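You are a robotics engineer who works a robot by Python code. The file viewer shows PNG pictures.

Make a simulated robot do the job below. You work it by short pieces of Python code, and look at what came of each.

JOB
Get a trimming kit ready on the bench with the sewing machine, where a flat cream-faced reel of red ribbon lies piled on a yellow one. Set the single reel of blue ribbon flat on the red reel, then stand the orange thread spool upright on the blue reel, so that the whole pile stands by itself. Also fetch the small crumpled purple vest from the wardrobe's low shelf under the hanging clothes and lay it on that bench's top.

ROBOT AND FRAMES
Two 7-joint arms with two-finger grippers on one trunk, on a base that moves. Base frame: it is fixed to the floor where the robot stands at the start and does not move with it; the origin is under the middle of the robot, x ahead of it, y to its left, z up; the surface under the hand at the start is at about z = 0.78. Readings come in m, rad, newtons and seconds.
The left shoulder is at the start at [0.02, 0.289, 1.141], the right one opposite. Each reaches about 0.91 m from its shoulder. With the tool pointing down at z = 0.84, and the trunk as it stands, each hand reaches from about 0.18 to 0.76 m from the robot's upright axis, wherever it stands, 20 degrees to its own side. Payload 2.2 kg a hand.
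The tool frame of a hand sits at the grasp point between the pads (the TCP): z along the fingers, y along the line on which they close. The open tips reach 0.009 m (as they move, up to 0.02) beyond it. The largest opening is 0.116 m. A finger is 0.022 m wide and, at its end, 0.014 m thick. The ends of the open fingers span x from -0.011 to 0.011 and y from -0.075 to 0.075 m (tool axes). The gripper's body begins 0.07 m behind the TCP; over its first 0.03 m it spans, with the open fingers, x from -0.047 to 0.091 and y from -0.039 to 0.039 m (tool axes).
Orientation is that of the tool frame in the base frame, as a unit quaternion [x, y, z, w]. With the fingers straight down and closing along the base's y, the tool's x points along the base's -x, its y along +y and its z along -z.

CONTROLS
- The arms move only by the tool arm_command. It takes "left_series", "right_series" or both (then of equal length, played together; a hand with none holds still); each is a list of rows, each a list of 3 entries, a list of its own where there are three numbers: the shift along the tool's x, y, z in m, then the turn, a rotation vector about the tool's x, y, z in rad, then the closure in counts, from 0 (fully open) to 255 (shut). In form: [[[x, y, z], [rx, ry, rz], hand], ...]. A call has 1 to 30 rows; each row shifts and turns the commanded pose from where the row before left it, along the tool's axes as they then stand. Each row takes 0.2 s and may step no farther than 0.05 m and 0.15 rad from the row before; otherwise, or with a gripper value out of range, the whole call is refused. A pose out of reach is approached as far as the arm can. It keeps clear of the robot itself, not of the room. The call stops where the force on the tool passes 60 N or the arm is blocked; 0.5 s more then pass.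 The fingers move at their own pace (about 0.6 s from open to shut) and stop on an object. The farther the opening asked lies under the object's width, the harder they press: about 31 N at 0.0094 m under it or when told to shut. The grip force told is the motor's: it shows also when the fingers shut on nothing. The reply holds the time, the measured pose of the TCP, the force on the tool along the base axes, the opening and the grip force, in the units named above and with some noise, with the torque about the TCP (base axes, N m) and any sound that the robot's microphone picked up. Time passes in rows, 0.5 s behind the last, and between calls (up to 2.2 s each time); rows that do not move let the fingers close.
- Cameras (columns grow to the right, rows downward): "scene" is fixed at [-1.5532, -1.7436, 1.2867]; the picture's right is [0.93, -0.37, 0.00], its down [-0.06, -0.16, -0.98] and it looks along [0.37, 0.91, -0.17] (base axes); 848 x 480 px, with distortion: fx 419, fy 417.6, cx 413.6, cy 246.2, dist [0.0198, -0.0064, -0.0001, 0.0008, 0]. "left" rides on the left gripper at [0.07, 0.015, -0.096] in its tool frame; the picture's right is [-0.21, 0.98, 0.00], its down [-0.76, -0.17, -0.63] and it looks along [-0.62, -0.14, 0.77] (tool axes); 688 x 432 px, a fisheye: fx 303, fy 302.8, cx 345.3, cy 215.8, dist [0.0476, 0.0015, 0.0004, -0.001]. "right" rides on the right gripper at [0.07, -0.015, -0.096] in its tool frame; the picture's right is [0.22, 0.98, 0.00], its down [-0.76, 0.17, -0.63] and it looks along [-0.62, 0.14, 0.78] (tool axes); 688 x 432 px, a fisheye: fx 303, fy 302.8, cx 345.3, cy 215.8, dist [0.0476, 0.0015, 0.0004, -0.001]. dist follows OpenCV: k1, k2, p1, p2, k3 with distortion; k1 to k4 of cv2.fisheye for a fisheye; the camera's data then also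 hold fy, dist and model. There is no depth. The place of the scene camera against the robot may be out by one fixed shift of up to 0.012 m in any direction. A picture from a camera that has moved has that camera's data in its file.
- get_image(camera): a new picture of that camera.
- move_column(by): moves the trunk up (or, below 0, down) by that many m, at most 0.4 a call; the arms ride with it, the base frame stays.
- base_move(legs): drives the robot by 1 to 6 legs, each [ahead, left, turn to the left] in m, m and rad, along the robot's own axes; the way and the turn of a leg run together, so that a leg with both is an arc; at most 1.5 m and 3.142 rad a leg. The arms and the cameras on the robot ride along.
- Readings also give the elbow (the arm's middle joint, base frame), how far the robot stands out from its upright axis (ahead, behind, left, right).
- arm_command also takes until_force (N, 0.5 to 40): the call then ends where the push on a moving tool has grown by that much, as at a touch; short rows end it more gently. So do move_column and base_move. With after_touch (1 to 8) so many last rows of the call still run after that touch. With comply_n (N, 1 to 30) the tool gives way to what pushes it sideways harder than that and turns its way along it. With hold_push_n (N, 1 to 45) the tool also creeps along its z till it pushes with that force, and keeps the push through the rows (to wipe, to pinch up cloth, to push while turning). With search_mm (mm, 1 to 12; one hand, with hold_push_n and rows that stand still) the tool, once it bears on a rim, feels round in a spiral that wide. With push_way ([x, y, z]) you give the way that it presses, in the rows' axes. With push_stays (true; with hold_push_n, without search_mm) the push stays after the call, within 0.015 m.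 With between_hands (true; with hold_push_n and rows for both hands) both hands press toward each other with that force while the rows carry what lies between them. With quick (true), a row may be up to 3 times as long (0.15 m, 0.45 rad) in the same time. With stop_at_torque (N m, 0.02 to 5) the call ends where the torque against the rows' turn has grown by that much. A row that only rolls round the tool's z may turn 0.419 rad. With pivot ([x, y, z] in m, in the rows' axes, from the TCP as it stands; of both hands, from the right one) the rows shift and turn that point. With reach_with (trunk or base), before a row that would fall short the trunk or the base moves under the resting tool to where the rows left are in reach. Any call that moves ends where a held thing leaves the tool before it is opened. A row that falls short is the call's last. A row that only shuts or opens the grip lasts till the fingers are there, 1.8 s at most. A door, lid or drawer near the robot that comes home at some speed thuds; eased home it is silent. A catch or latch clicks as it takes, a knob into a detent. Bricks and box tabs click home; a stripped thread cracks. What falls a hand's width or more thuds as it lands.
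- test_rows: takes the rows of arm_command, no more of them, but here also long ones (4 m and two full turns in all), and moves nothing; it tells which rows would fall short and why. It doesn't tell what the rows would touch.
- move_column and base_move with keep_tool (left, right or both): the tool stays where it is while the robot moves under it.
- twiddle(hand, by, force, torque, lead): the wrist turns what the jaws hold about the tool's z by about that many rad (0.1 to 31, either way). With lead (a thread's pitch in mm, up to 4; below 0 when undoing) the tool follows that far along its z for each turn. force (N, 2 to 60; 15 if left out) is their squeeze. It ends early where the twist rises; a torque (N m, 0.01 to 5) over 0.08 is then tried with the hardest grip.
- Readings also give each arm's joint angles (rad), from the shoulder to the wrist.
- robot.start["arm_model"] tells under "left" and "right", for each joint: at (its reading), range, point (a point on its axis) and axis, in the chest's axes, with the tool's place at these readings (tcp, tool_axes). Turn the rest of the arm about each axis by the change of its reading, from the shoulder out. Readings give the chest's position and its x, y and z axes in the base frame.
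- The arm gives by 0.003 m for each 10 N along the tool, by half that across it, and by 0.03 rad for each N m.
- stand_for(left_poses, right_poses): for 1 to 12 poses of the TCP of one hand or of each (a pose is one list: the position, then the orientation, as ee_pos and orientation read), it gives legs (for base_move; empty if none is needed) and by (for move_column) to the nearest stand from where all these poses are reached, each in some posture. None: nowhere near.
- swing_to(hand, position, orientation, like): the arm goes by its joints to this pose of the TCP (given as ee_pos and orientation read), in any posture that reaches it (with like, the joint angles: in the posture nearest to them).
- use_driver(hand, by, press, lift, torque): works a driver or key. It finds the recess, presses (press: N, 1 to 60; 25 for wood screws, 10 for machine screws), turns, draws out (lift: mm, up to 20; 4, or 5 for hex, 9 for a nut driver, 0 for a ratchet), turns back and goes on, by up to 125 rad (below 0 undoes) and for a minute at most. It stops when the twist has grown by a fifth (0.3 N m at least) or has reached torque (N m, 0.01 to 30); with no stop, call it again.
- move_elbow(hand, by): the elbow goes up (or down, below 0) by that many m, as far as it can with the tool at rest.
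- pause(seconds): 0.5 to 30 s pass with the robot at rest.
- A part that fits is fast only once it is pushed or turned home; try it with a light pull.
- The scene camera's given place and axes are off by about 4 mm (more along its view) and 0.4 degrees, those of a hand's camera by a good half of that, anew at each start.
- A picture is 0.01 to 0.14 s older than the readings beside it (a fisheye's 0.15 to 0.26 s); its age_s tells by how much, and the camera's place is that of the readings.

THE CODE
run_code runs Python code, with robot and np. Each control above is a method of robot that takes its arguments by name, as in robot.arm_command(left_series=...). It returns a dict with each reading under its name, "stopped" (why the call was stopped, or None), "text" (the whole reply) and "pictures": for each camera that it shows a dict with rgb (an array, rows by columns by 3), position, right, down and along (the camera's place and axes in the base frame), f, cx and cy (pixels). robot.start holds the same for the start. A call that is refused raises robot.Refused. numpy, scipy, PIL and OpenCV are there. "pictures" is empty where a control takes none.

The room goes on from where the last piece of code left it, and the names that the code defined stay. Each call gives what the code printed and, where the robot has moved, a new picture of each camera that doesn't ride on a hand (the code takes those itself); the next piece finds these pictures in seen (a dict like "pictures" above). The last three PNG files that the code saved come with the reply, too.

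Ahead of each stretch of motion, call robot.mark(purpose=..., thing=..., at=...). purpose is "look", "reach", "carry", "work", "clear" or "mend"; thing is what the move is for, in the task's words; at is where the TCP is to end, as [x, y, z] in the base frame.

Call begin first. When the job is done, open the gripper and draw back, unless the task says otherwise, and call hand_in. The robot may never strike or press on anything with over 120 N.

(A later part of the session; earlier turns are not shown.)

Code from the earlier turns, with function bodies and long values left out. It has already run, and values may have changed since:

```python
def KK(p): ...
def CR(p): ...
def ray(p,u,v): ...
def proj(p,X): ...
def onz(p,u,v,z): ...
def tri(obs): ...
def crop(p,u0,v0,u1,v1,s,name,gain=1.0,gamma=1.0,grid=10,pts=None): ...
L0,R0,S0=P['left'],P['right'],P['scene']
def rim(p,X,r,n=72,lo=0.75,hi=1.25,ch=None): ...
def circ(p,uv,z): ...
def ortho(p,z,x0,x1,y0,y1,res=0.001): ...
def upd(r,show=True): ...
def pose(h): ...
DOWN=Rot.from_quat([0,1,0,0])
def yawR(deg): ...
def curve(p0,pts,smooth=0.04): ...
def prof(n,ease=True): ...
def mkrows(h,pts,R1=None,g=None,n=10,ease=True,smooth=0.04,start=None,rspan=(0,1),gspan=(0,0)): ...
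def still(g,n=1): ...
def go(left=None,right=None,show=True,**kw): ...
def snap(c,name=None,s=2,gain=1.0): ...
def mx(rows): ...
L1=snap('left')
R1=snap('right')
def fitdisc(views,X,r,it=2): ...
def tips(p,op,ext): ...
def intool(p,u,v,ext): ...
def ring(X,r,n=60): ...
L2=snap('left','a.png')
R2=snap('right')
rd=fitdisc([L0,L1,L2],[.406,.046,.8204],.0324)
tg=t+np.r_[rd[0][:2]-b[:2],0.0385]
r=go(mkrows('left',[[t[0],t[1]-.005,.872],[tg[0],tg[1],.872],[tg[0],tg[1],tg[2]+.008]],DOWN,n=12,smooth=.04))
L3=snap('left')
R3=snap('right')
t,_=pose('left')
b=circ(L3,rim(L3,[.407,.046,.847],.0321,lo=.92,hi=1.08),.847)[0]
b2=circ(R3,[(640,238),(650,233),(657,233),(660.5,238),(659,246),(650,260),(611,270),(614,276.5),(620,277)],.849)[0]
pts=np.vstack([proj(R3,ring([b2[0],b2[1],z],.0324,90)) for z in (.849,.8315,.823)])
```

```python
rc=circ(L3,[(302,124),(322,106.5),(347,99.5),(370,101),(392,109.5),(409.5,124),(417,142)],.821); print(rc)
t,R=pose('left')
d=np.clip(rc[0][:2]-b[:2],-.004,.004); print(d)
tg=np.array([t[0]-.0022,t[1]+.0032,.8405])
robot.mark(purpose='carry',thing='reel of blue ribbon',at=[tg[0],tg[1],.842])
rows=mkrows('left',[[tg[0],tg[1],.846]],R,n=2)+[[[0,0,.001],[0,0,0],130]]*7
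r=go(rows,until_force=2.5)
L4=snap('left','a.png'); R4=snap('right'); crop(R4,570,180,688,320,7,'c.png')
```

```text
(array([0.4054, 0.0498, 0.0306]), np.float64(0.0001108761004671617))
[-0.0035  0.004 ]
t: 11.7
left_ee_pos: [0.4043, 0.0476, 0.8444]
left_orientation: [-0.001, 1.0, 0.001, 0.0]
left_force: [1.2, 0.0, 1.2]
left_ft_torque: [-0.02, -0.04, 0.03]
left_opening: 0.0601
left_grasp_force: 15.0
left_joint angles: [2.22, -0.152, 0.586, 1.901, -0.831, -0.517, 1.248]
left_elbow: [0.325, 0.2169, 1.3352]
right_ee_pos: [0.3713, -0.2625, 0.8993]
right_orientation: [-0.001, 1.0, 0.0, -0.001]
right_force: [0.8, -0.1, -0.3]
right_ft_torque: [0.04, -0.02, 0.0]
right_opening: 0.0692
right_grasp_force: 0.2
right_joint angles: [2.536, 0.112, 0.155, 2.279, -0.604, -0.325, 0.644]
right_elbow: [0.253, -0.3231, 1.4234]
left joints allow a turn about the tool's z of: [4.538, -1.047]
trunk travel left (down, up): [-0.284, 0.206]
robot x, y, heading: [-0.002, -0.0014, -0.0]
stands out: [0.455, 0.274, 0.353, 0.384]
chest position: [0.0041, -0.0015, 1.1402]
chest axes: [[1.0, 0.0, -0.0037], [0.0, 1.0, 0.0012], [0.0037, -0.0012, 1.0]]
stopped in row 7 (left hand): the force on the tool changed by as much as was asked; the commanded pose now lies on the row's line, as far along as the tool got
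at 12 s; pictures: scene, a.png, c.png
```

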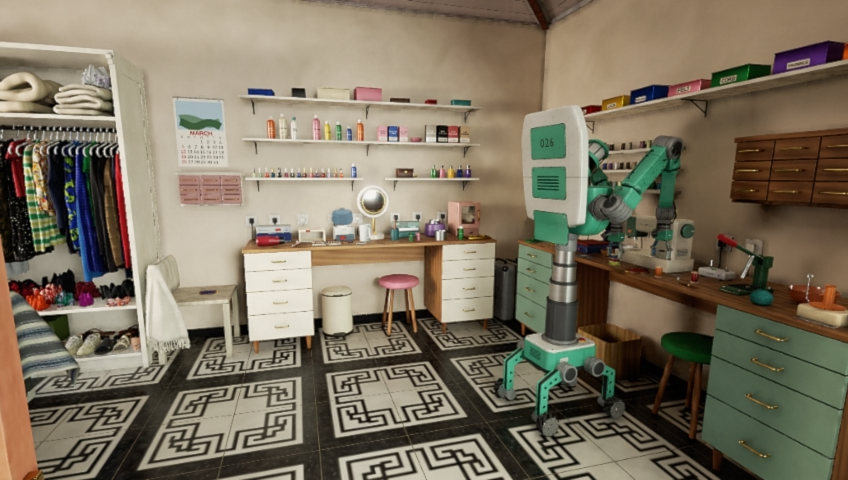

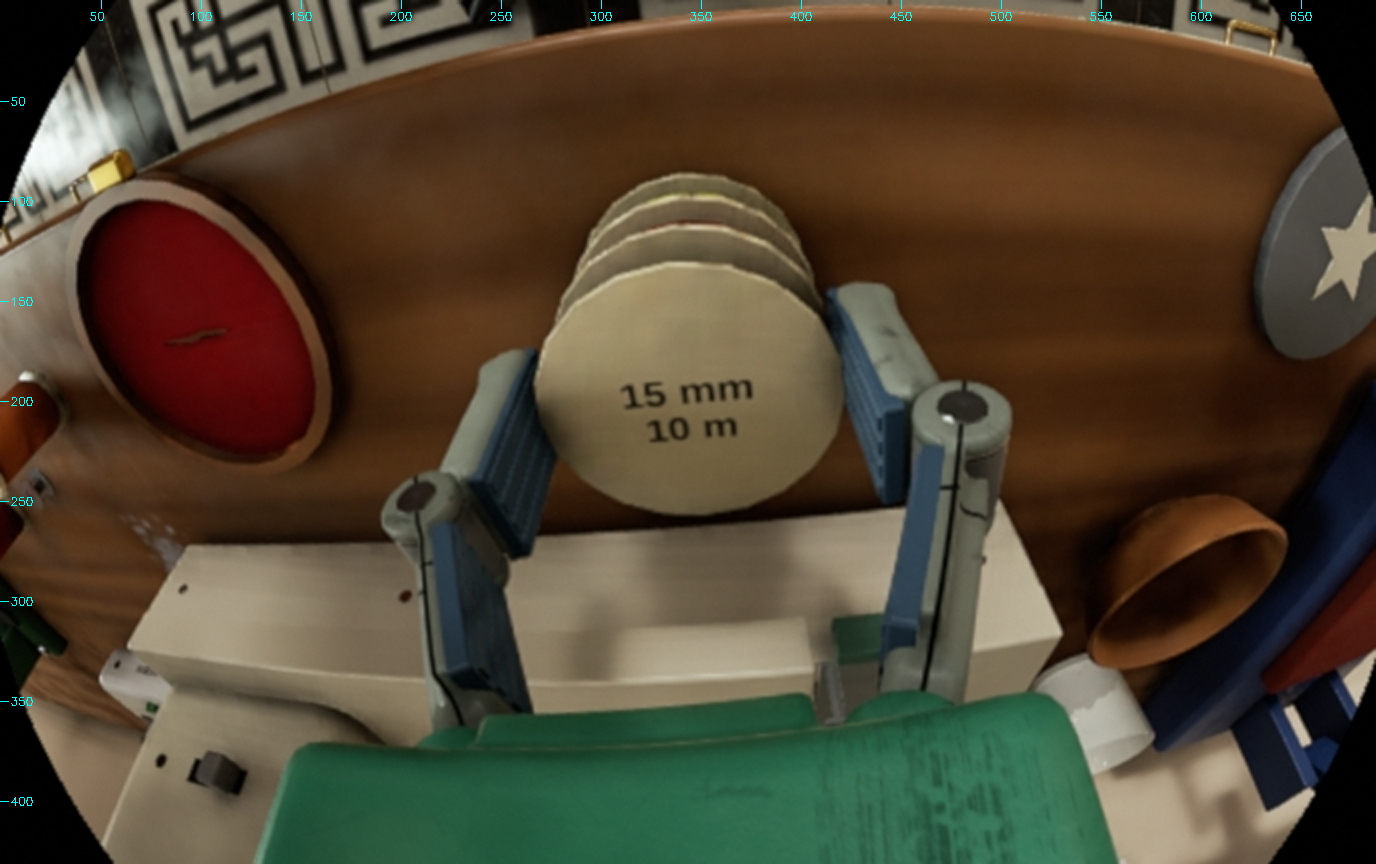

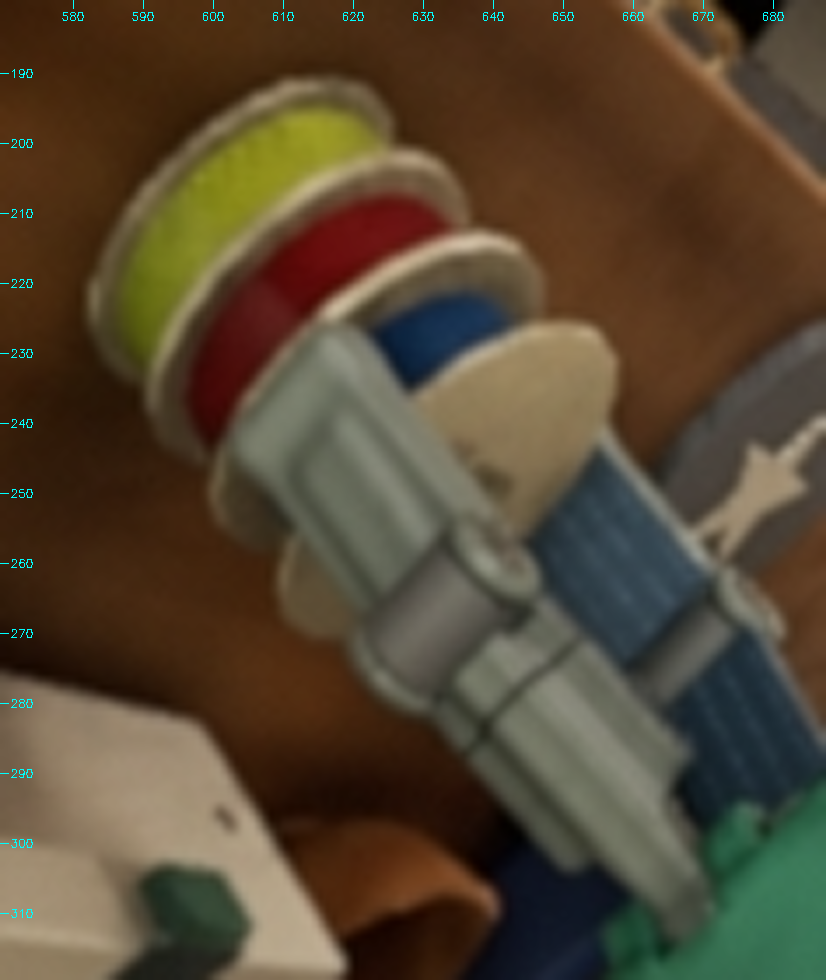

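```python
def intoolx(p,u,v,x):
    t,R=p['tcp']; c=R.inv().apply(p['position']-t); d=R.inv().apply(ray(p,u,v)); return c+d*(x-c[0])/d[0]
print('pad ends',intoolx(L4,413,143,.011),intoolx(L4,443,204,.011))
print('spool',circ(R4,rim(R4,[.3695,-.2583,.833],.0174,lo=.85,hi=1.15),.833))
robot.mark(purpose='clear',thing='reel of blue ribbon',at=pose('left')[0].tolist())
r=go(still(70,1),show=False); print(r['left_opening'],r['left_force'],r['stopped'])
assert r['left_opening']>.075
robot.mark(purpose='reach',thing='orange thread spool',at=[.3725,-.2592,.821])
lr=mkrows('left',[[.402,.048,.93],[.33,.28,.98]],DOWN,70,n=11,smooth=.04)
rr=mkrows('right',[[.3725,-.2592,.87],[.3725,-.2592,.821]],DOWN,120,n=11)
print(mx(lr))
r=go(lr,rr)
L5=snap('left','a.png'); R5=snap('right','b.png')
```

```text
pad ends [0.011  0.0321 0.0171] [ 0.011   0.0336 -0.0255]
spool (array([ 0.3716, -0.2579,  0.0176]), np.float64(0.0001535670395527173))
0.0824 [-0.4, -0.1, -0.4] None
(np.float64(0.037314188879766175), np.float64(0.0004010312681912603))
t: 15.8
left_ee_pos: [0.3313, 0.2783, 0.9802]
left_orientation: [-0.001, 1.0, 0.0, -0.001]
left_force: [0.7, 0.4, 0.5]
left_ft_torque: [0.02, 0.0, 0.0]
left_opening: 0.0824
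left_grasp_force: 0.0
left_joint angles: [2.761, 0.496, 0.314, 2.403, -0.942, -0.723, 0.942]
left_elbow: [0.1676, 0.4552, 1.4303]
right_ee_pos: [0.3727, -0.2575, 0.8211]
right_orientation: [-0.001, 1.0, 0.0, -0.002]
right_force: [0.0, 0.8, 0.8]
right_ft_torque: [0.02, 0.01, 0.0]
right_opening: 0.0604
right_grasp_force: 0.0
right_joint angles: [2.309, -0.007, 0.091, 2.222, -0.621, -0.11, 0.682]
right_elbow: [0.3081, -0.2832, 1.3598]
left joints allow a turn about the tool's z of: [4.189, -3.665]
right joints allow a turn about the tool's z of: [4.014, -4.363]
trunk travel left (down, up): [-0.284, 0.206]
robot x, y, heading: [-0.002, -0.0014, -0.0]
stands out: [0.428, 0.274, 0.529, 0.345]
chest position: [0.0034, 0.0002, 1.1388]
chest axes: [[1.0, 0.0, -0.0035], [0.0, 1.0, -0.0007], [0.0035, 0.0007, 1.0]]
at 16 s; pictures: scene, a.png, b.png
```

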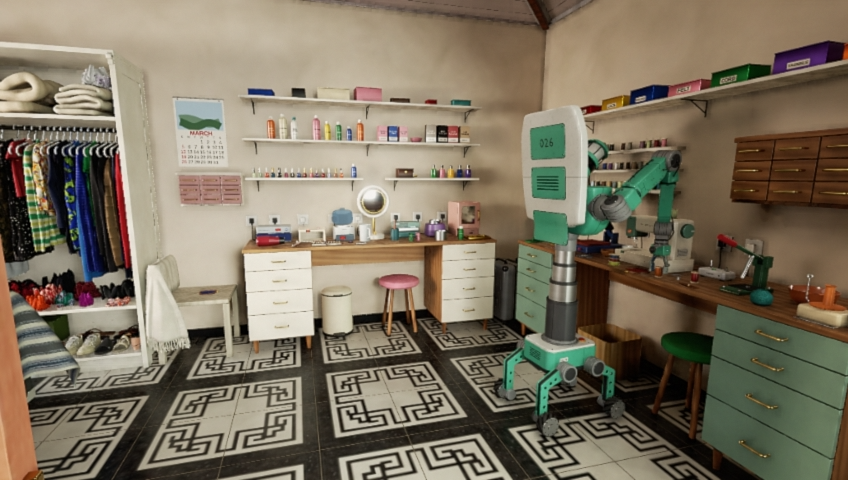

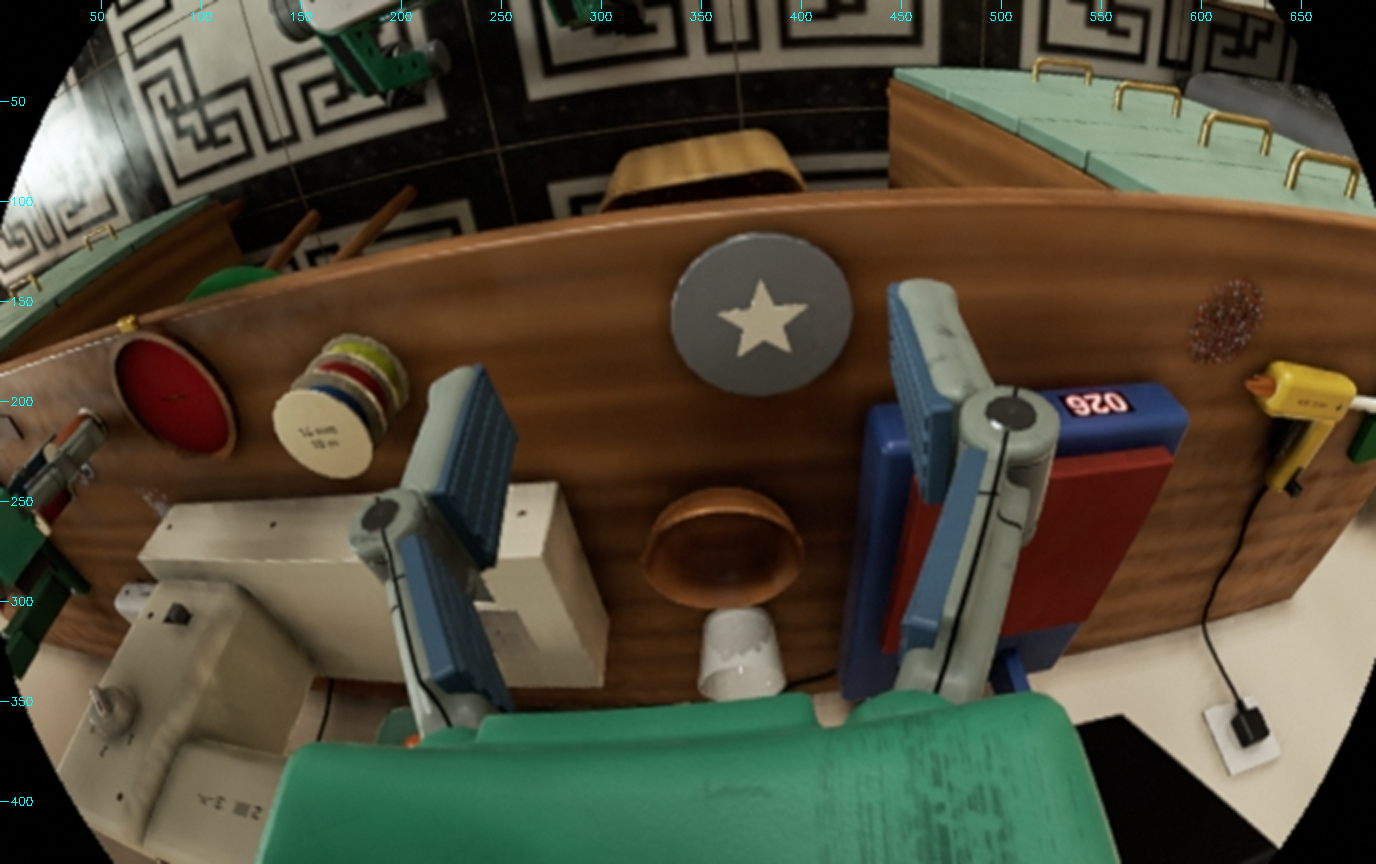

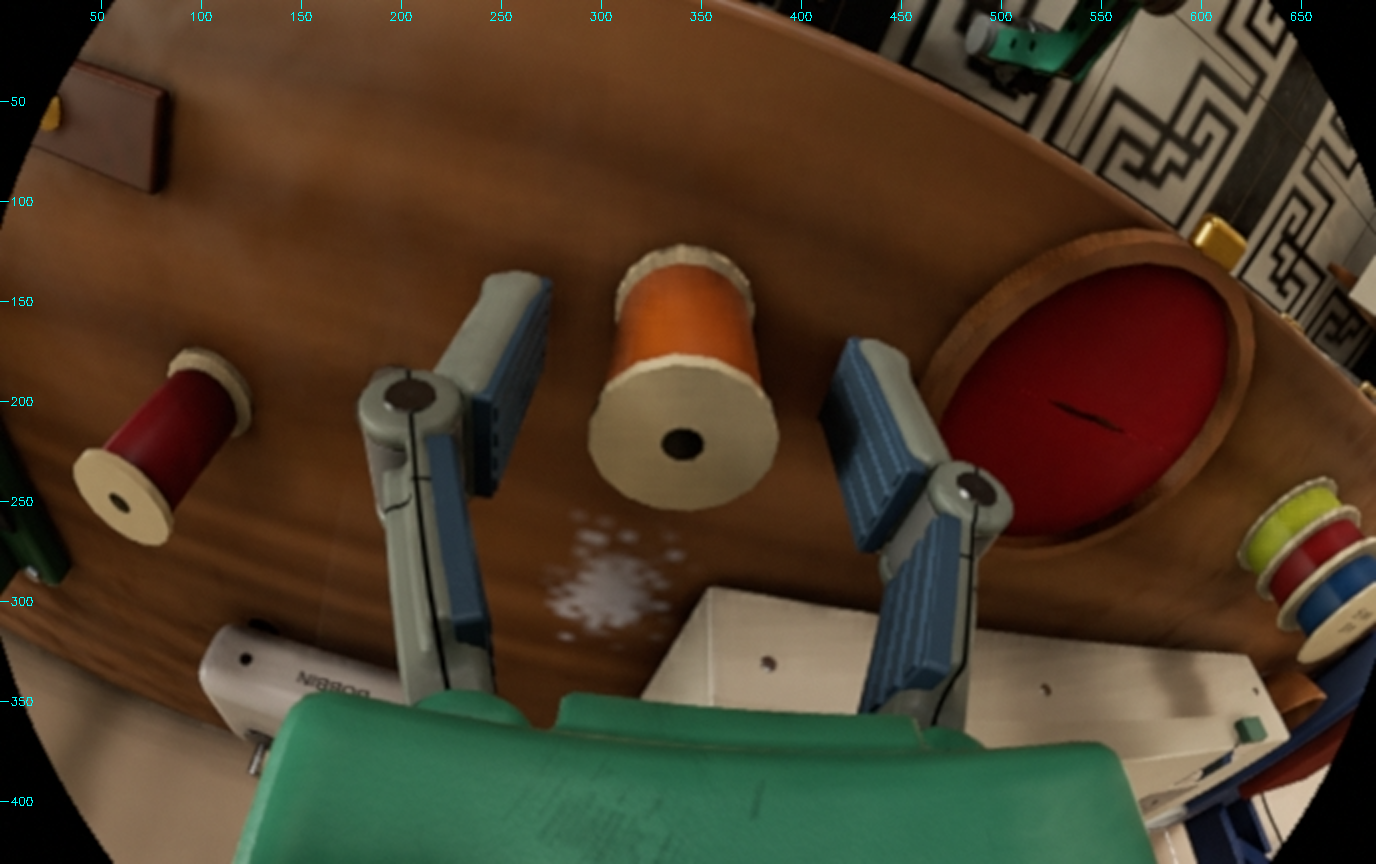

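```python
print('spool',fitdisc([R0,R1,R5],[.3695,-.2583,.833],.0174),intool(R5,341,221.5,-.012))
r=go(right=still(195,1),show=False); print(r['right_opening'],r['right_grasp_force'],r['right_force'],r['right_ee_pos'],r['stopped'])
R6=snap('right','b.png'); print(intool(R6,341,221.5,-.012))
```

```text
spool (array([ 0.3705, -0.2587,  0.8352,  0.0175]), 0.69) [-0.0003 -0.0009 -0.012 ]
0.0323 18.3 [-0.5, -0.2, 0.6] [0.3732, -0.2571, 0.8211] None
[ 0.0009 -0.0001 -0.012 ]
at 17 s; pictures: scene, b.png
```

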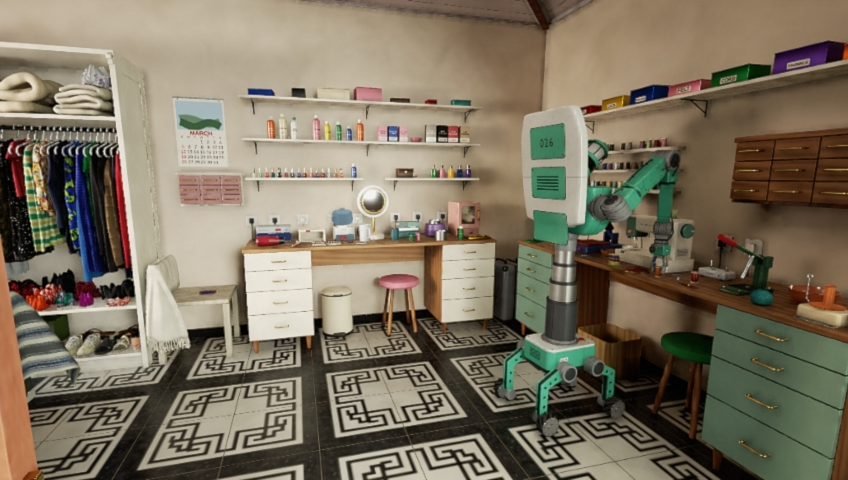

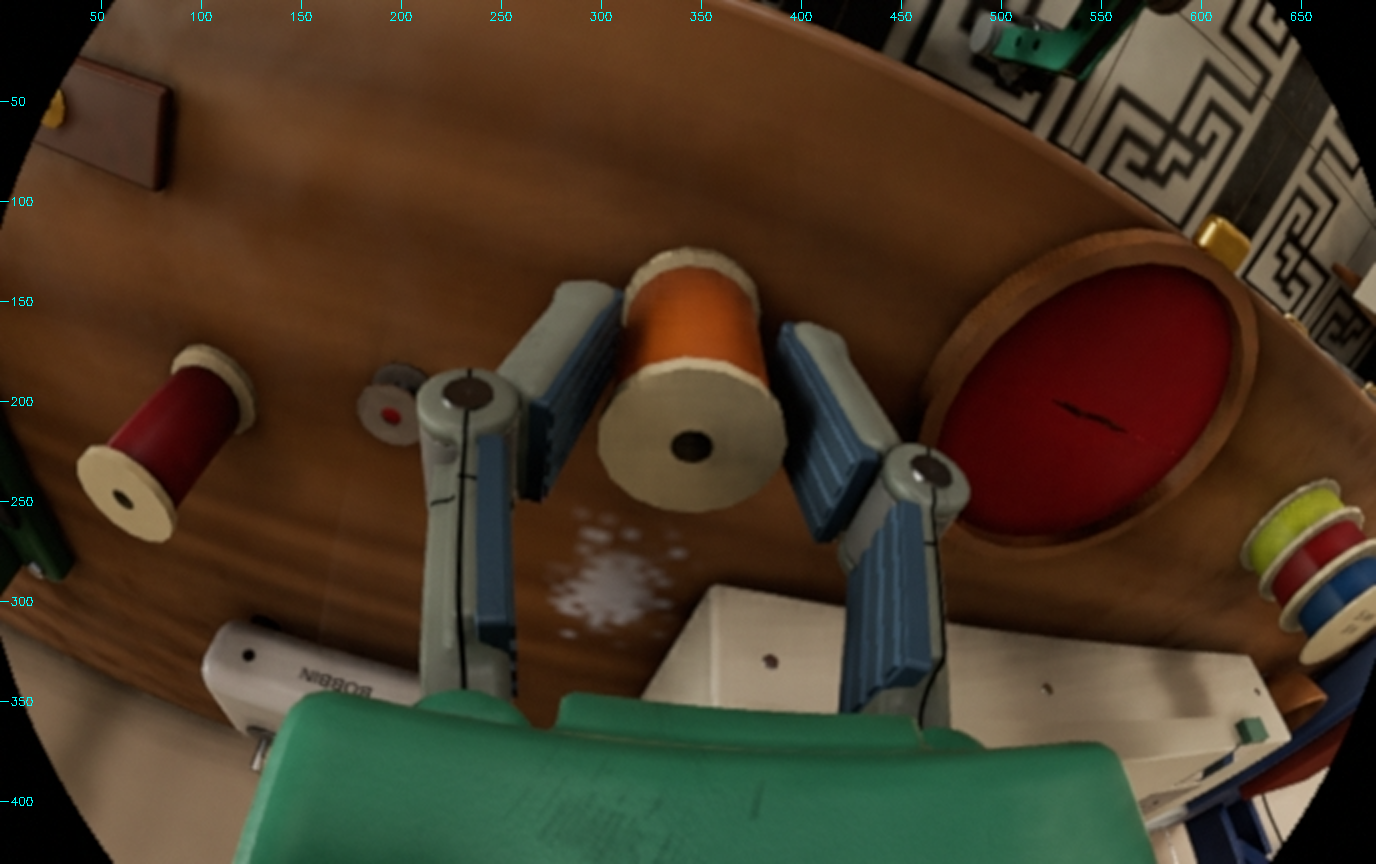

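```python
t,R=pose('right')
rr=mkrows('right',[[t[0],t[1]+.01,.92],[.4025,.048,.92],[.4025,.048,.892]],DOWN,n=15,smooth=.06)
print(mx(rr),robot.test_rows(right_series=rr)['text'])
robot.mark(purpose='carry',thing='orange thread spool',at=[.4025,.048,.882])
r=go(right=rr)
R7=snap('right','b.png'); L7=snap('left'); crop(L7,60,140,260,300,6,'a.png')
```

```text
(np.float64(0.033719132010041244), np.float64(0.0005641087449121506)) every row is in reach
t: 21.8
left_ee_pos: [0.3309, 0.278, 0.98]
left_orientation: [-0.001, 1.0, 0.0, -0.001]
left_force: [1.0, -0.1, -0.1]
left_ft_torque: [0.01, 0.01, 0.0]
left_opening: 0.0824
left_grasp_force: 0.0
left_joint angles: [2.759, 0.489, 0.318, 2.405, -0.941, -0.721, 0.948]
left_elbow: [0.171, 0.4499, 1.4327]
right_ee_pos: [0.4018, 0.0471, 0.8938]
right_orientation: [-0.001, 1.0, 0.0, 0.0]
right_force: [0.1, -0.3, -0.7]
right_ft_torque: [-0.01, -0.02, -0.02]
right_opening: 0.0323
right_grasp_force: 18.4
right_joint angles: [2.189, -0.195, 0.827, 1.717, -0.843, -0.778, 1.349]
right_elbow: [0.3192, -0.1941, 1.3288]
right joints allow a turn about the tool's z of: [0.873, -4.538]
trunk travel left (down, up): [-0.284, 0.206]
robot x, y, heading: [-0.002, -0.0014, -0.0]
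stands out: [0.449, 0.274, 0.53, 0.353]
chest position: [0.003, 0.001, 1.1392]
chest axes: [[1.0, 0.0, -0.0035], [-0.0001, 1.0, -0.0024], [0.0035, 0.0024, 1.0]]
at 22 s; pictures: scene, b.png, a.png
```

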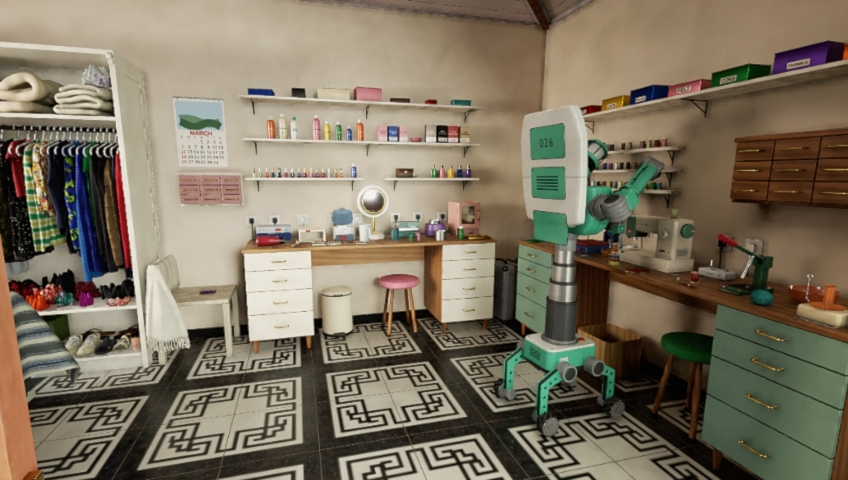

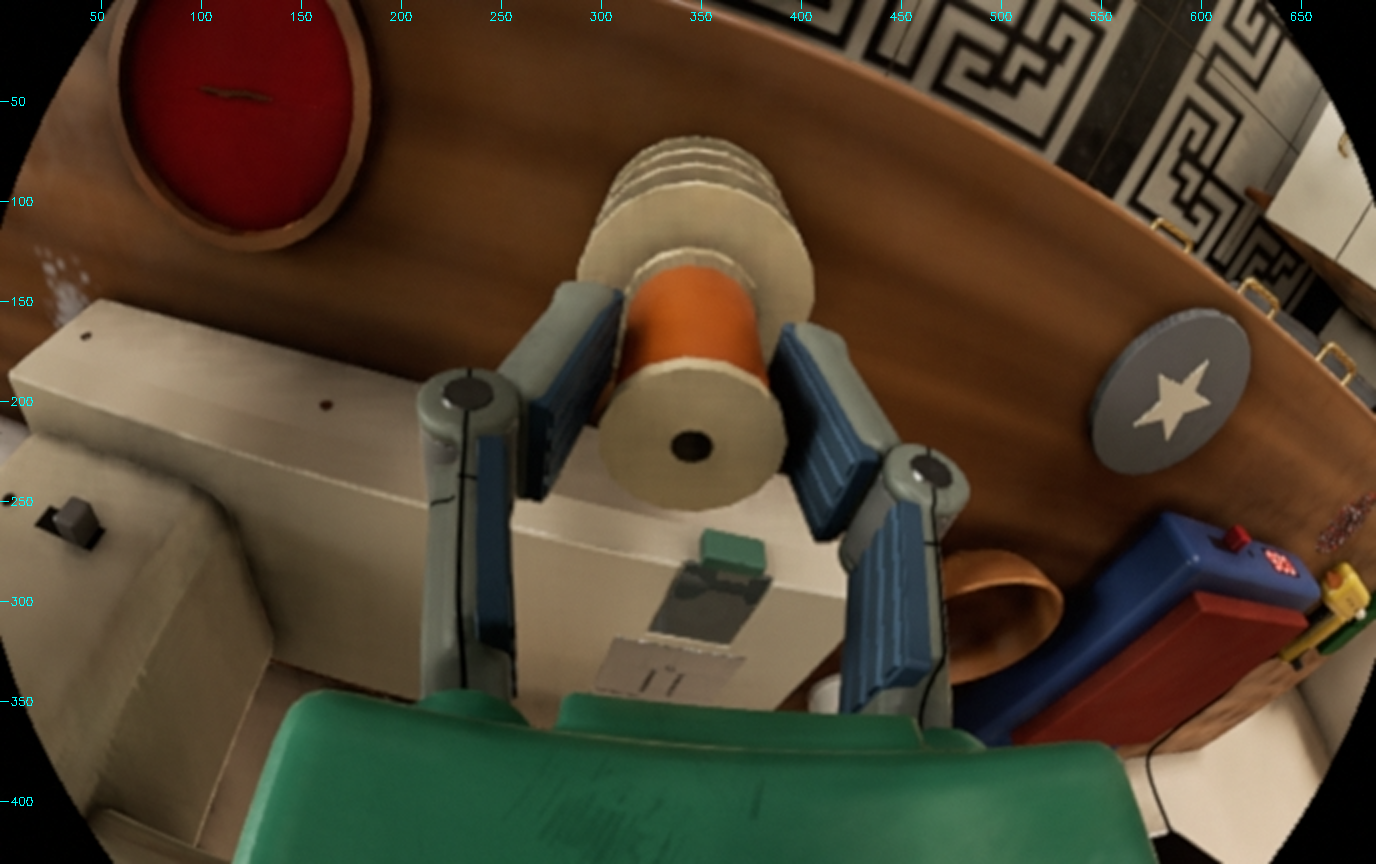

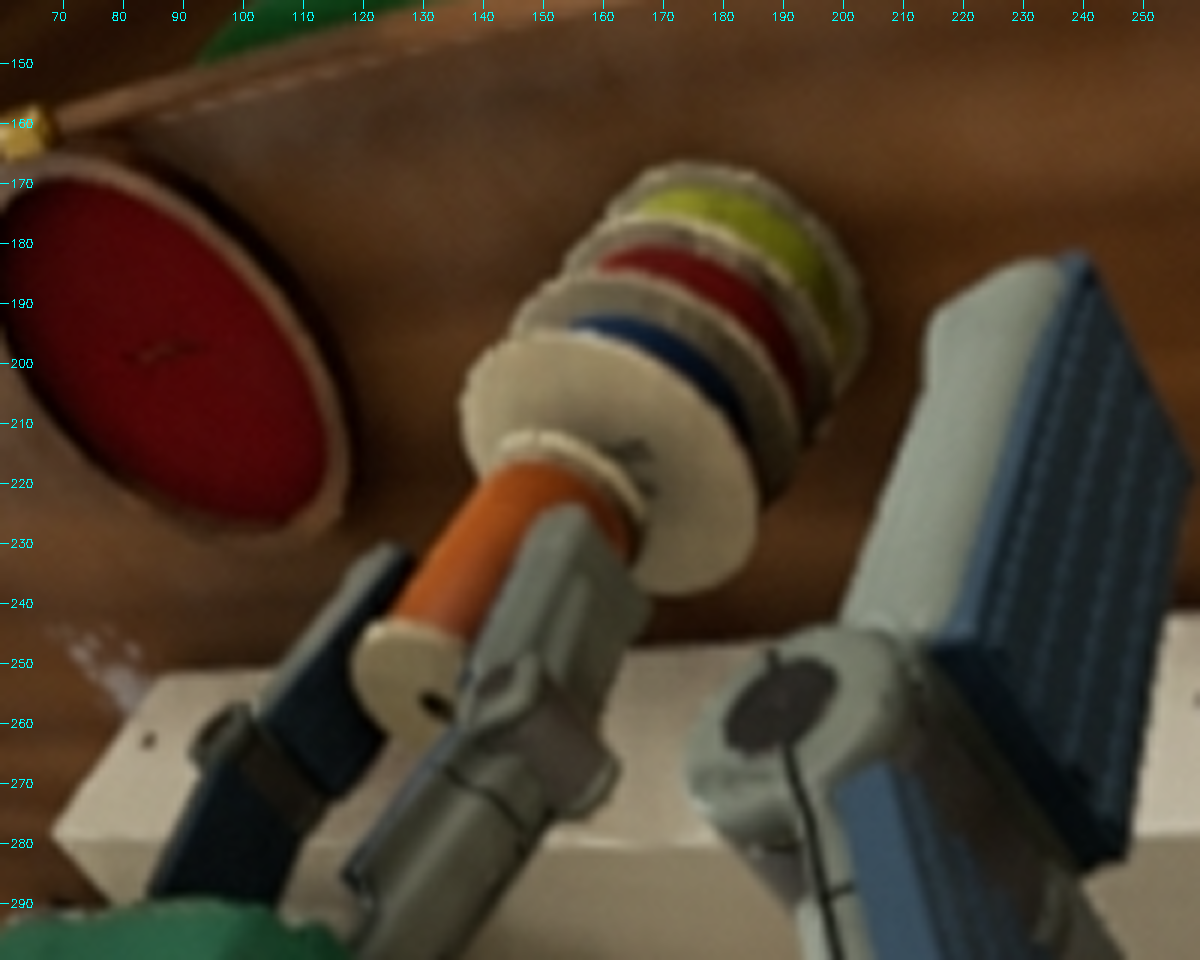

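```python
rc=circ(R7,[(288,137),(296,116),(312,101),(340,91),(367,92.5),(392,108),(405,132),(406.5,150)],.843)[0]
sp=onz(R7,345.5,223,.907); print(rc,sp)
t,R=pose('right'); d=np.clip(rc[:2]-sp[:2],-.003,.003)
robot.mark(purpose='carry',thing='orange thread spool',at=[t[0]+d[0],t[1]+d[1],.882])
rows=mkrows('right',[[t[0]+d[0],t[1]+d[1],.887]],R,n=2)+[[[0,0,.001],[0,0,0],195]]*9
r=go(right=rows,until_force=2.5)
R8=snap('right','b.png'); L8=snap('left'); crop(L8,60,140,260,300,6,'a.png')
```

```text
[0.4036 0.0497 0.0322] [0.4017 0.0482 0.907 ]
t: 24.1
left_ee_pos: [0.3308, 0.2781, 0.98]
left_orientation: [-0.001, 1.0, 0.0, -0.001]
left_force: [0.2, 0.1, -0.1]
left_ft_torque: [0.01, 0.0, -0.01]
left_opening: 0.0824
left_grasp_force: 0.2
left_joint angles: [2.759, 0.49, 0.318, 2.403, -0.941, -0.721, 0.948]
left_elbow: [0.171, 0.4499, 1.4327]
right_ee_pos: [0.4036, 0.05, 0.8812]
right_orientation: [-0.001, 1.0, -0.001, 0.0]
right_force: [-0.4, -0.2, 2.8]
right_ft_torque: [-0.02, 0.02, 0.0]
right_opening: 0.0323
right_grasp_force: 18.9
right_joint angles: [2.166, -0.211, 0.812, 1.7, -0.846, -0.764, 1.346]
right_elbow: [0.3231, -0.1908, 1.3176]
right joints allow a turn about the tool's z of: [0.698, -4.538]
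trunk travel left (down, up): [-0.284, 0.206]
robot x, y, heading: [-0.002, -0.0014, -0.0]
stands out: [0.451, 0.274, 0.53, 0.354]
chest position: [0.0028, 0.0009, 1.1392]
chest axes: [[1.0, 0.0, -0.0033], [0.0, 1.0, -0.0022], [0.0033, 0.0022, 1.0]]
stopped in row 9 (right hand): the force on the tool changed by as much as was asked; the commanded pose now lies on the row's line, as far along as the tool got
at 24 s; pictures: scene, b.png, a.png
```

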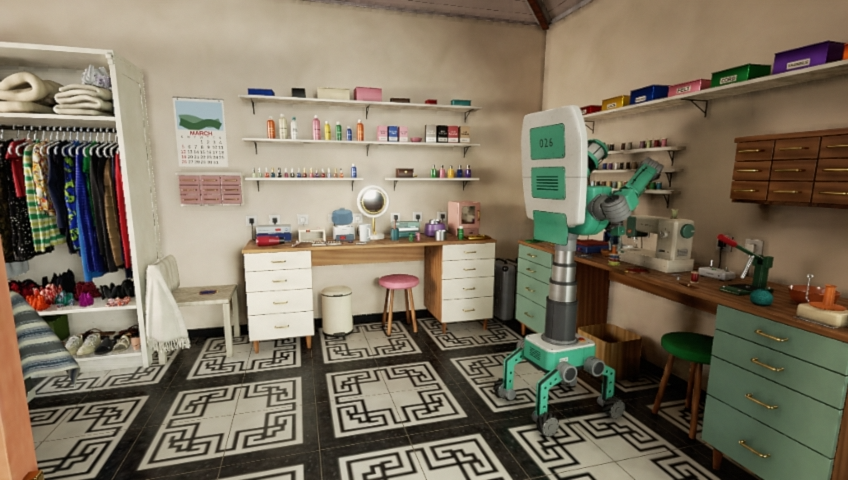

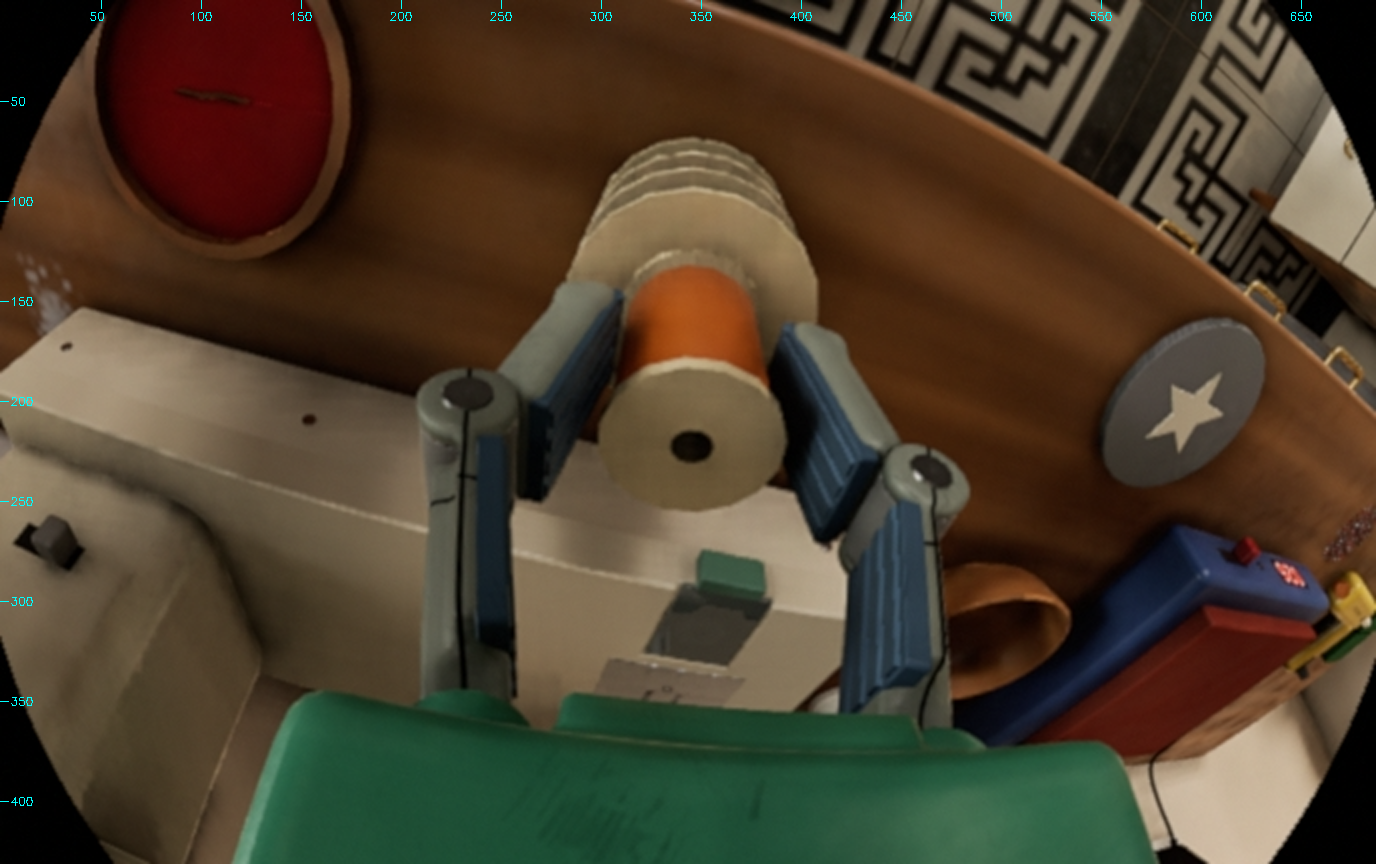

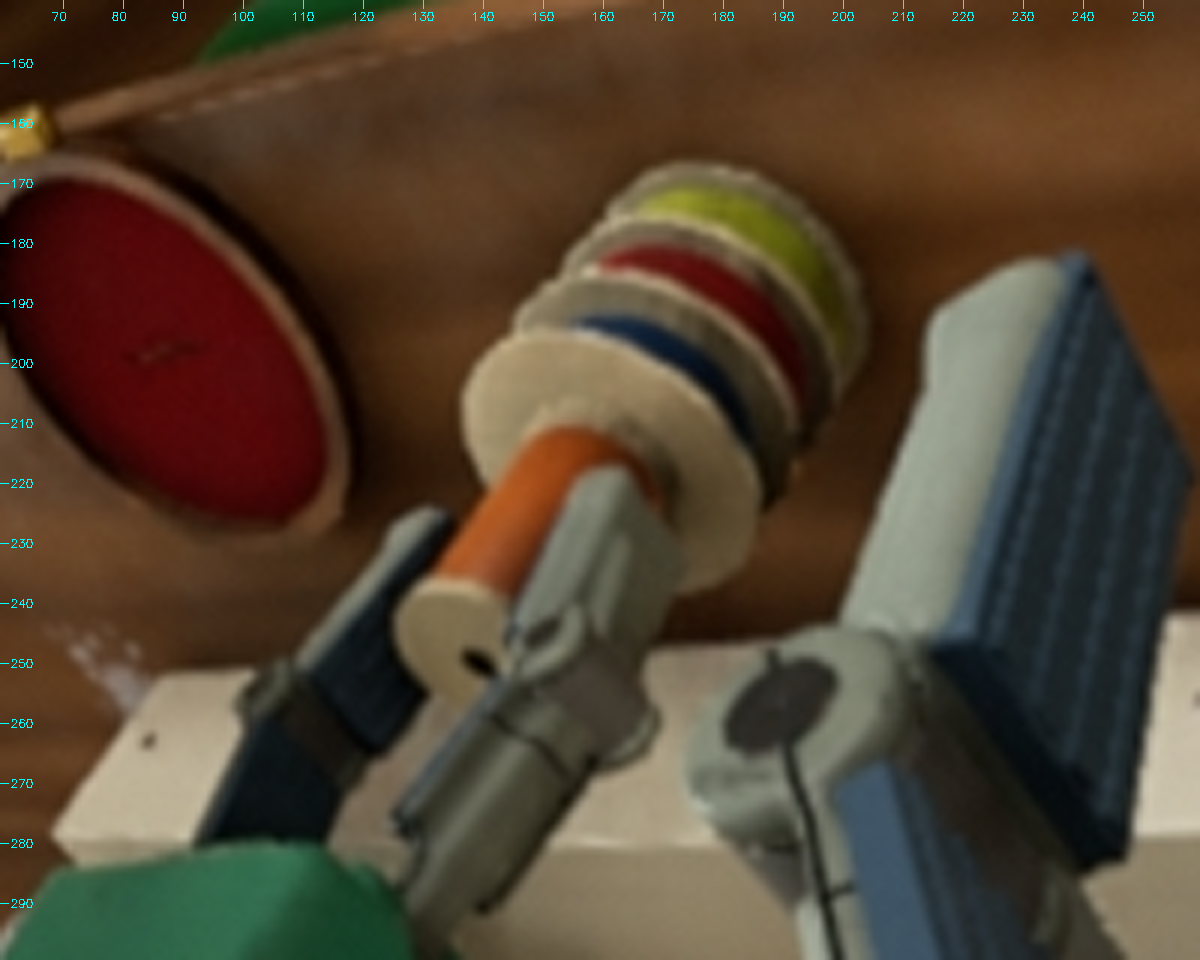

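```python
ims=[snap('scene')['rgb'].astype(float) for _ in range(8)]
SA=dict(S0); SA['rgb']=np.mean(ims,0).astype(np.uint8)
a=onz(S0,146,366.5,0); b=onz(S0,80,372.5,0); c=onz(S0,32,377,0); print('wardrobe foot',a,b,c)
print('bench edge',onz(R0,484,60,.783),onz(R0,609,138,.783),onz(L5,10,184,.783),onz(L5,680,106,.783))
th=np.radians(-6.3); e1=np.array([np.cos(th),np.sin(th),0]); e2=np.array([-np.sin(th),np.cos(th),0])
def room(X): X=np.array(X); return np.array([X@e1,X@e2,X[2]])
def base(u,v,z): return u*e1+v*e2+np.array([0,0,z])
def onv(p,u,v,V): d=ray(p,u,v); return p['position']+d*(V-p['position']@e2)/(d@e2)
print(room(a),room(b),room(c))
V=room(a)[1]+.01
for nm,u,v in [('shelf top R',135,305),('shelf top L',40,311.5),('blue hem',88,281),('navy hem',90,272),('plaid hem',40,251),('black hem',110,272),('rail',100,130)]: print(nm,room(onv(S0,u,v,V)),room(onv(S0,u,v,V+.1)))
zs=onv(S0,135,305,V)[2]
for nm,u,v in [('vest bottom',85,306),('vest l',78.5,304),('vest r',93,302),('teal',64,306),('teal r',74,303),('darkred',97,297),('darkred',76,300),('floral',106,306)]: print(nm,room(onz(S0,u,v,zs)))
print('chair',room(onz(S0,229,355,0)),room(onz(S0,162,364,0)),room(onz(S0,28,398,0)))
for z in (.05,.15,.25,.35,.45): print('blanket tip',z,room(onz(S0,73,386,z)))
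crop(SA,0,200,260,480,4,'a.png')
crop(SA,40,255,140,325,14,'b.png')
```

```text
wardrobe foot [-2.2297  1.3835  0.    ] [-2.6072  1.4473  0.    ] [-2.8669  1.4888  0.    ]
bench edge [0.3348 0.0691 0.783 ] [0.3613 0.3463 0.783 ] [ 0.2992 -0.3121  0.783 ] [0.4006 0.7495 0.783 ]
[-2.3681  1.1305  0.    ] [-2.7503  1.1524  0.    ] [-3.013   1.1652  0.    ]
shelf top R [-2.3935  1.1405  0.4298] [-2.4277  1.2405  0.4016]
shelf top L [-2.905   1.1405  0.4336] [-2.9561  1.2405  0.4056]
blue hem [-2.6334  1.1405  0.6094] [-2.6755  1.2405  0.5871]
navy hem [-2.6163  1.1405  0.6667] [-2.6578  1.2405  0.6463]
plaid hem [-2.8569  1.1405  0.8137] [-2.9064  1.2405  0.7982]
black hem [-2.5092  1.1405  0.6596] [-2.5472  1.2405  0.639 ]
rail [-2.4648  1.1405  1.5386] [-2.5013  1.2405  1.5468]
vest bottom [-2.696   1.2058  0.4298]
vest l [-2.7566  1.2669  0.4298]
vest r [-2.6851  1.2914  0.4298]
teal [-2.826   1.2432  0.4298]
teal r [-2.7956  1.3005  0.4298]
darkred [-2.7104  1.4177  0.4298]
darkred [-2.8156  1.3754  0.4298]
floral [-2.5659  1.1684  0.4298]
chair [-1.8609  1.1708  0.    ] [-2.2764  1.1426  0.    ] [-2.8861  0.8664  0.    ]
blanket tip 0.05 [-2.6539  0.8467  0.05  ]
blanket tip 0.15 [-2.5487  0.6243  0.15  ]
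blanket tip 0.25 [-2.4434  0.4019  0.25  ]
blanket tip 0.35 [-2.3382  0.1795  0.35  ]
blanket tip 0.45 [-2.233  -0.0428  0.45  ]
at 24 s; pictures: a.png, b.png
```

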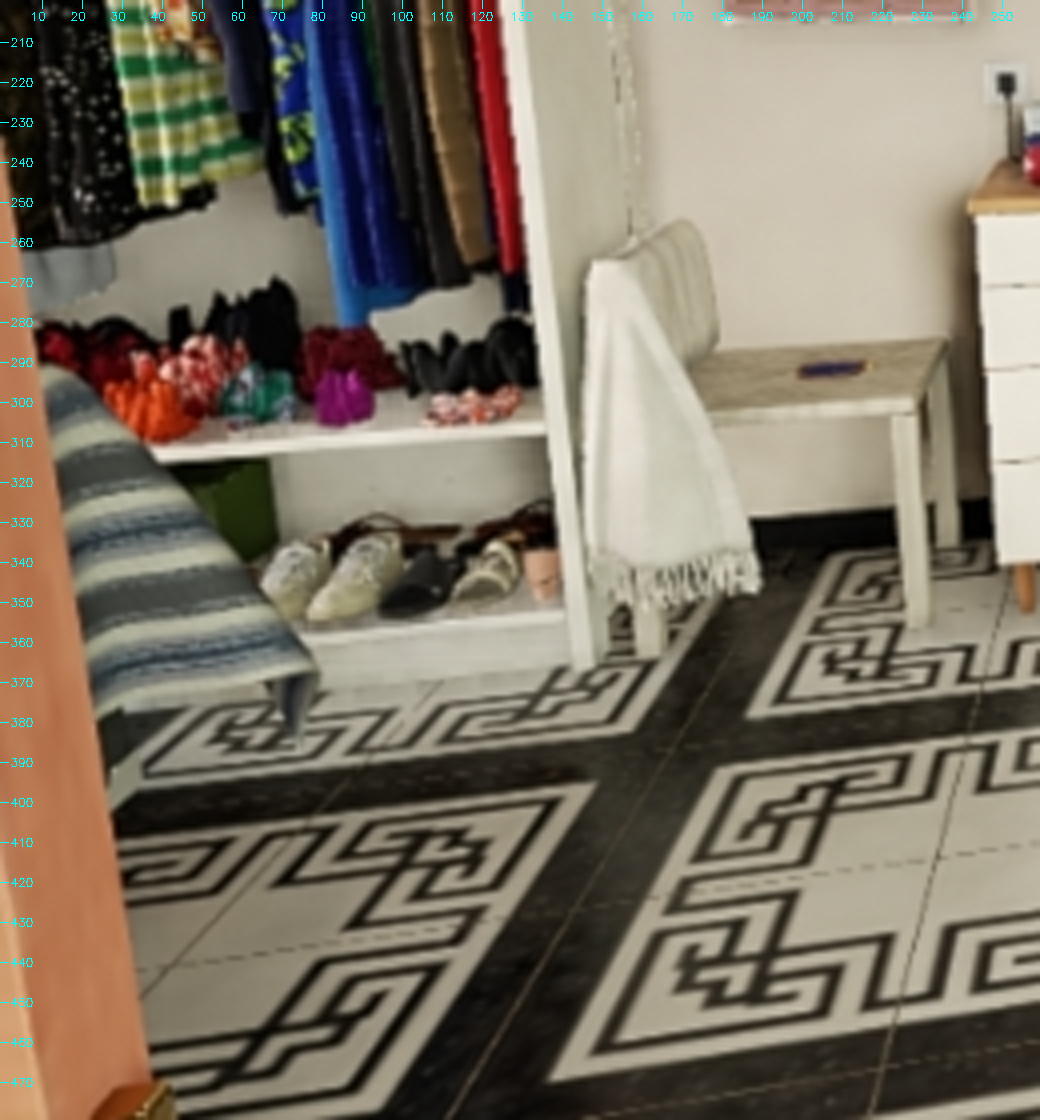

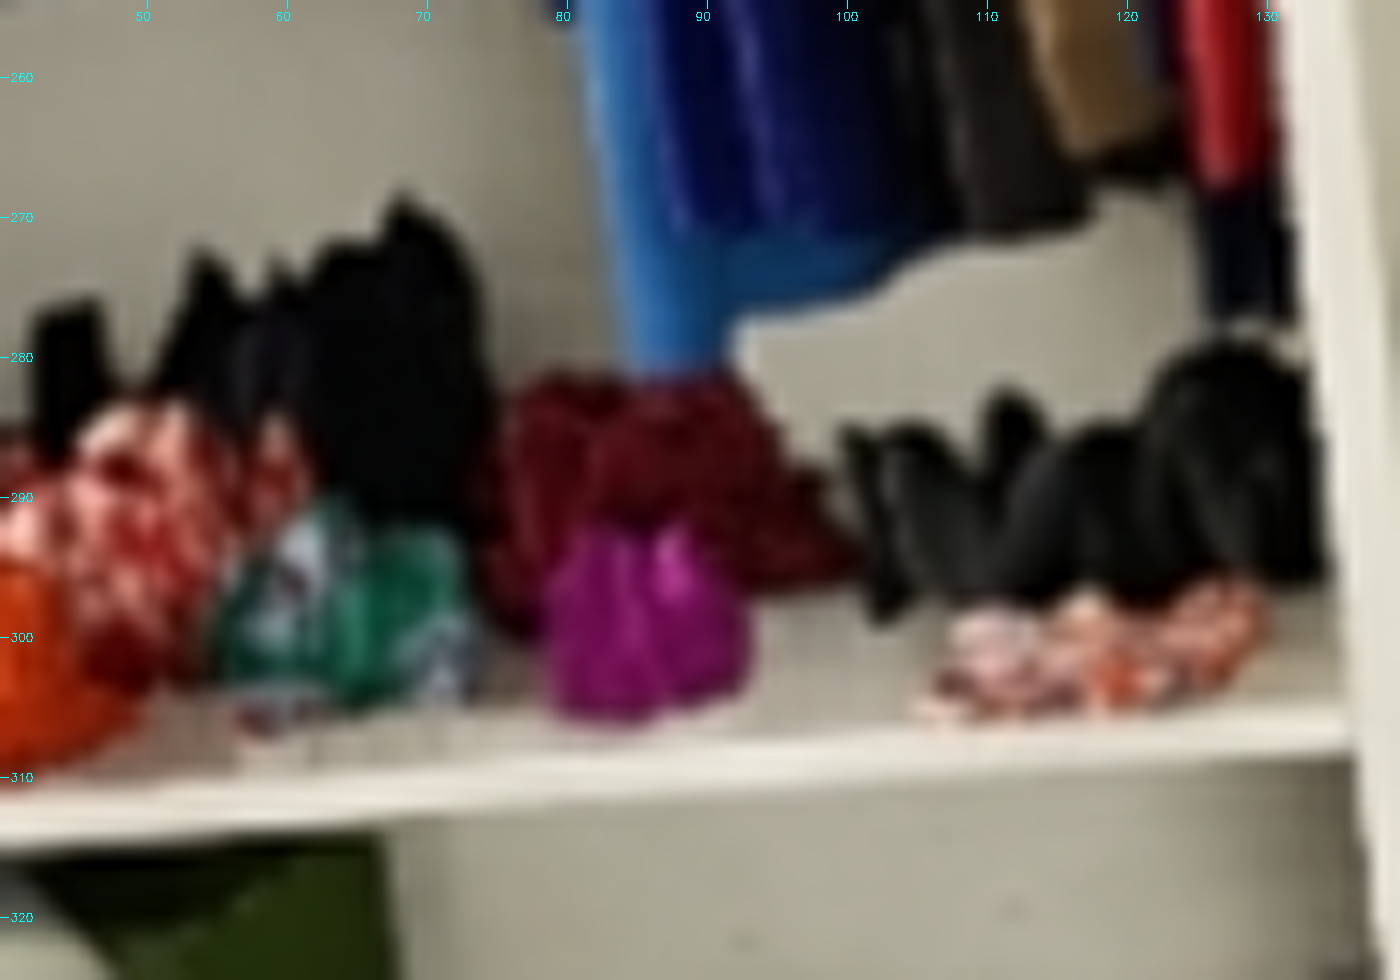

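```python
robot.mark(purpose='clear',thing='orange thread spool',at=[.32,-.2,1.02])
r=go(right=still(120,1),show=False); print(r['right_opening'],r['right_force'],r['stopped'])
assert r['right_opening']>.055
t,R=pose('right')
rr=mkrows('right',[[t[0],t[1],.985],[.32,-.2,1.02]],DOWN,120,n=12,smooth=.045)
print(mx(rr))
r=go(right=rr)
R9=snap('right','b.png'); L9=snap('left'); crop(L9,60,140,260,300,6,'a.png')
```

```text
0.0596 [-1.2, 0.4, 0.5] None
(np.float64(0.03763920774626242), np.float64(0.0003676402999622592))
t: 27.8
left_ee_pos: [0.3306, 0.2775, 0.9807]
left_orientation: [-0.001, 1.0, 0.001, -0.001]
left_force: [0.6, 0.3, 0.4]
left_ft_torque: [0.02, -0.01, -0.01]
left_opening: 0.0824
left_grasp_force: 0.0
left_joint angles: [2.758, 0.492, 0.314, 2.402, -0.942, -0.721, 0.944]
left_elbow: [0.1685, 0.4547, 1.4324]
right_ee_pos: [0.3211, -0.2035, 1.0185]
right_orientation: [-0.001, 1.0, 0.003, -0.001]
right_force: [-0.7, 0.4, -0.1]
right_ft_torque: [0.01, 0.02, -0.03]
right_opening: 0.0596
right_grasp_force: 0.0
right_joint angles: [2.67, 0.517, 0.672, 2.375, -0.918, -0.902, 1.185]
right_elbow: [0.1907, -0.4501, 1.4214]
right joints allow a turn about the tool's z of: [2.793, -4.538]
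trunk travel left (down, up): [-0.284, 0.206]
robot x, y, heading: [-0.002, -0.0014, -0.0]
stands out: [0.389, 0.274, 0.528, 0.531]
chest position: [0.0035, -0.0003, 1.1396]
chest axes: [[1.0, 0.0, -0.0029], [0.0, 1.0, -0.0001], [0.0029, 0.0001, 1.0]]
at 28 s; pictures: scene, b.png, a.png
```

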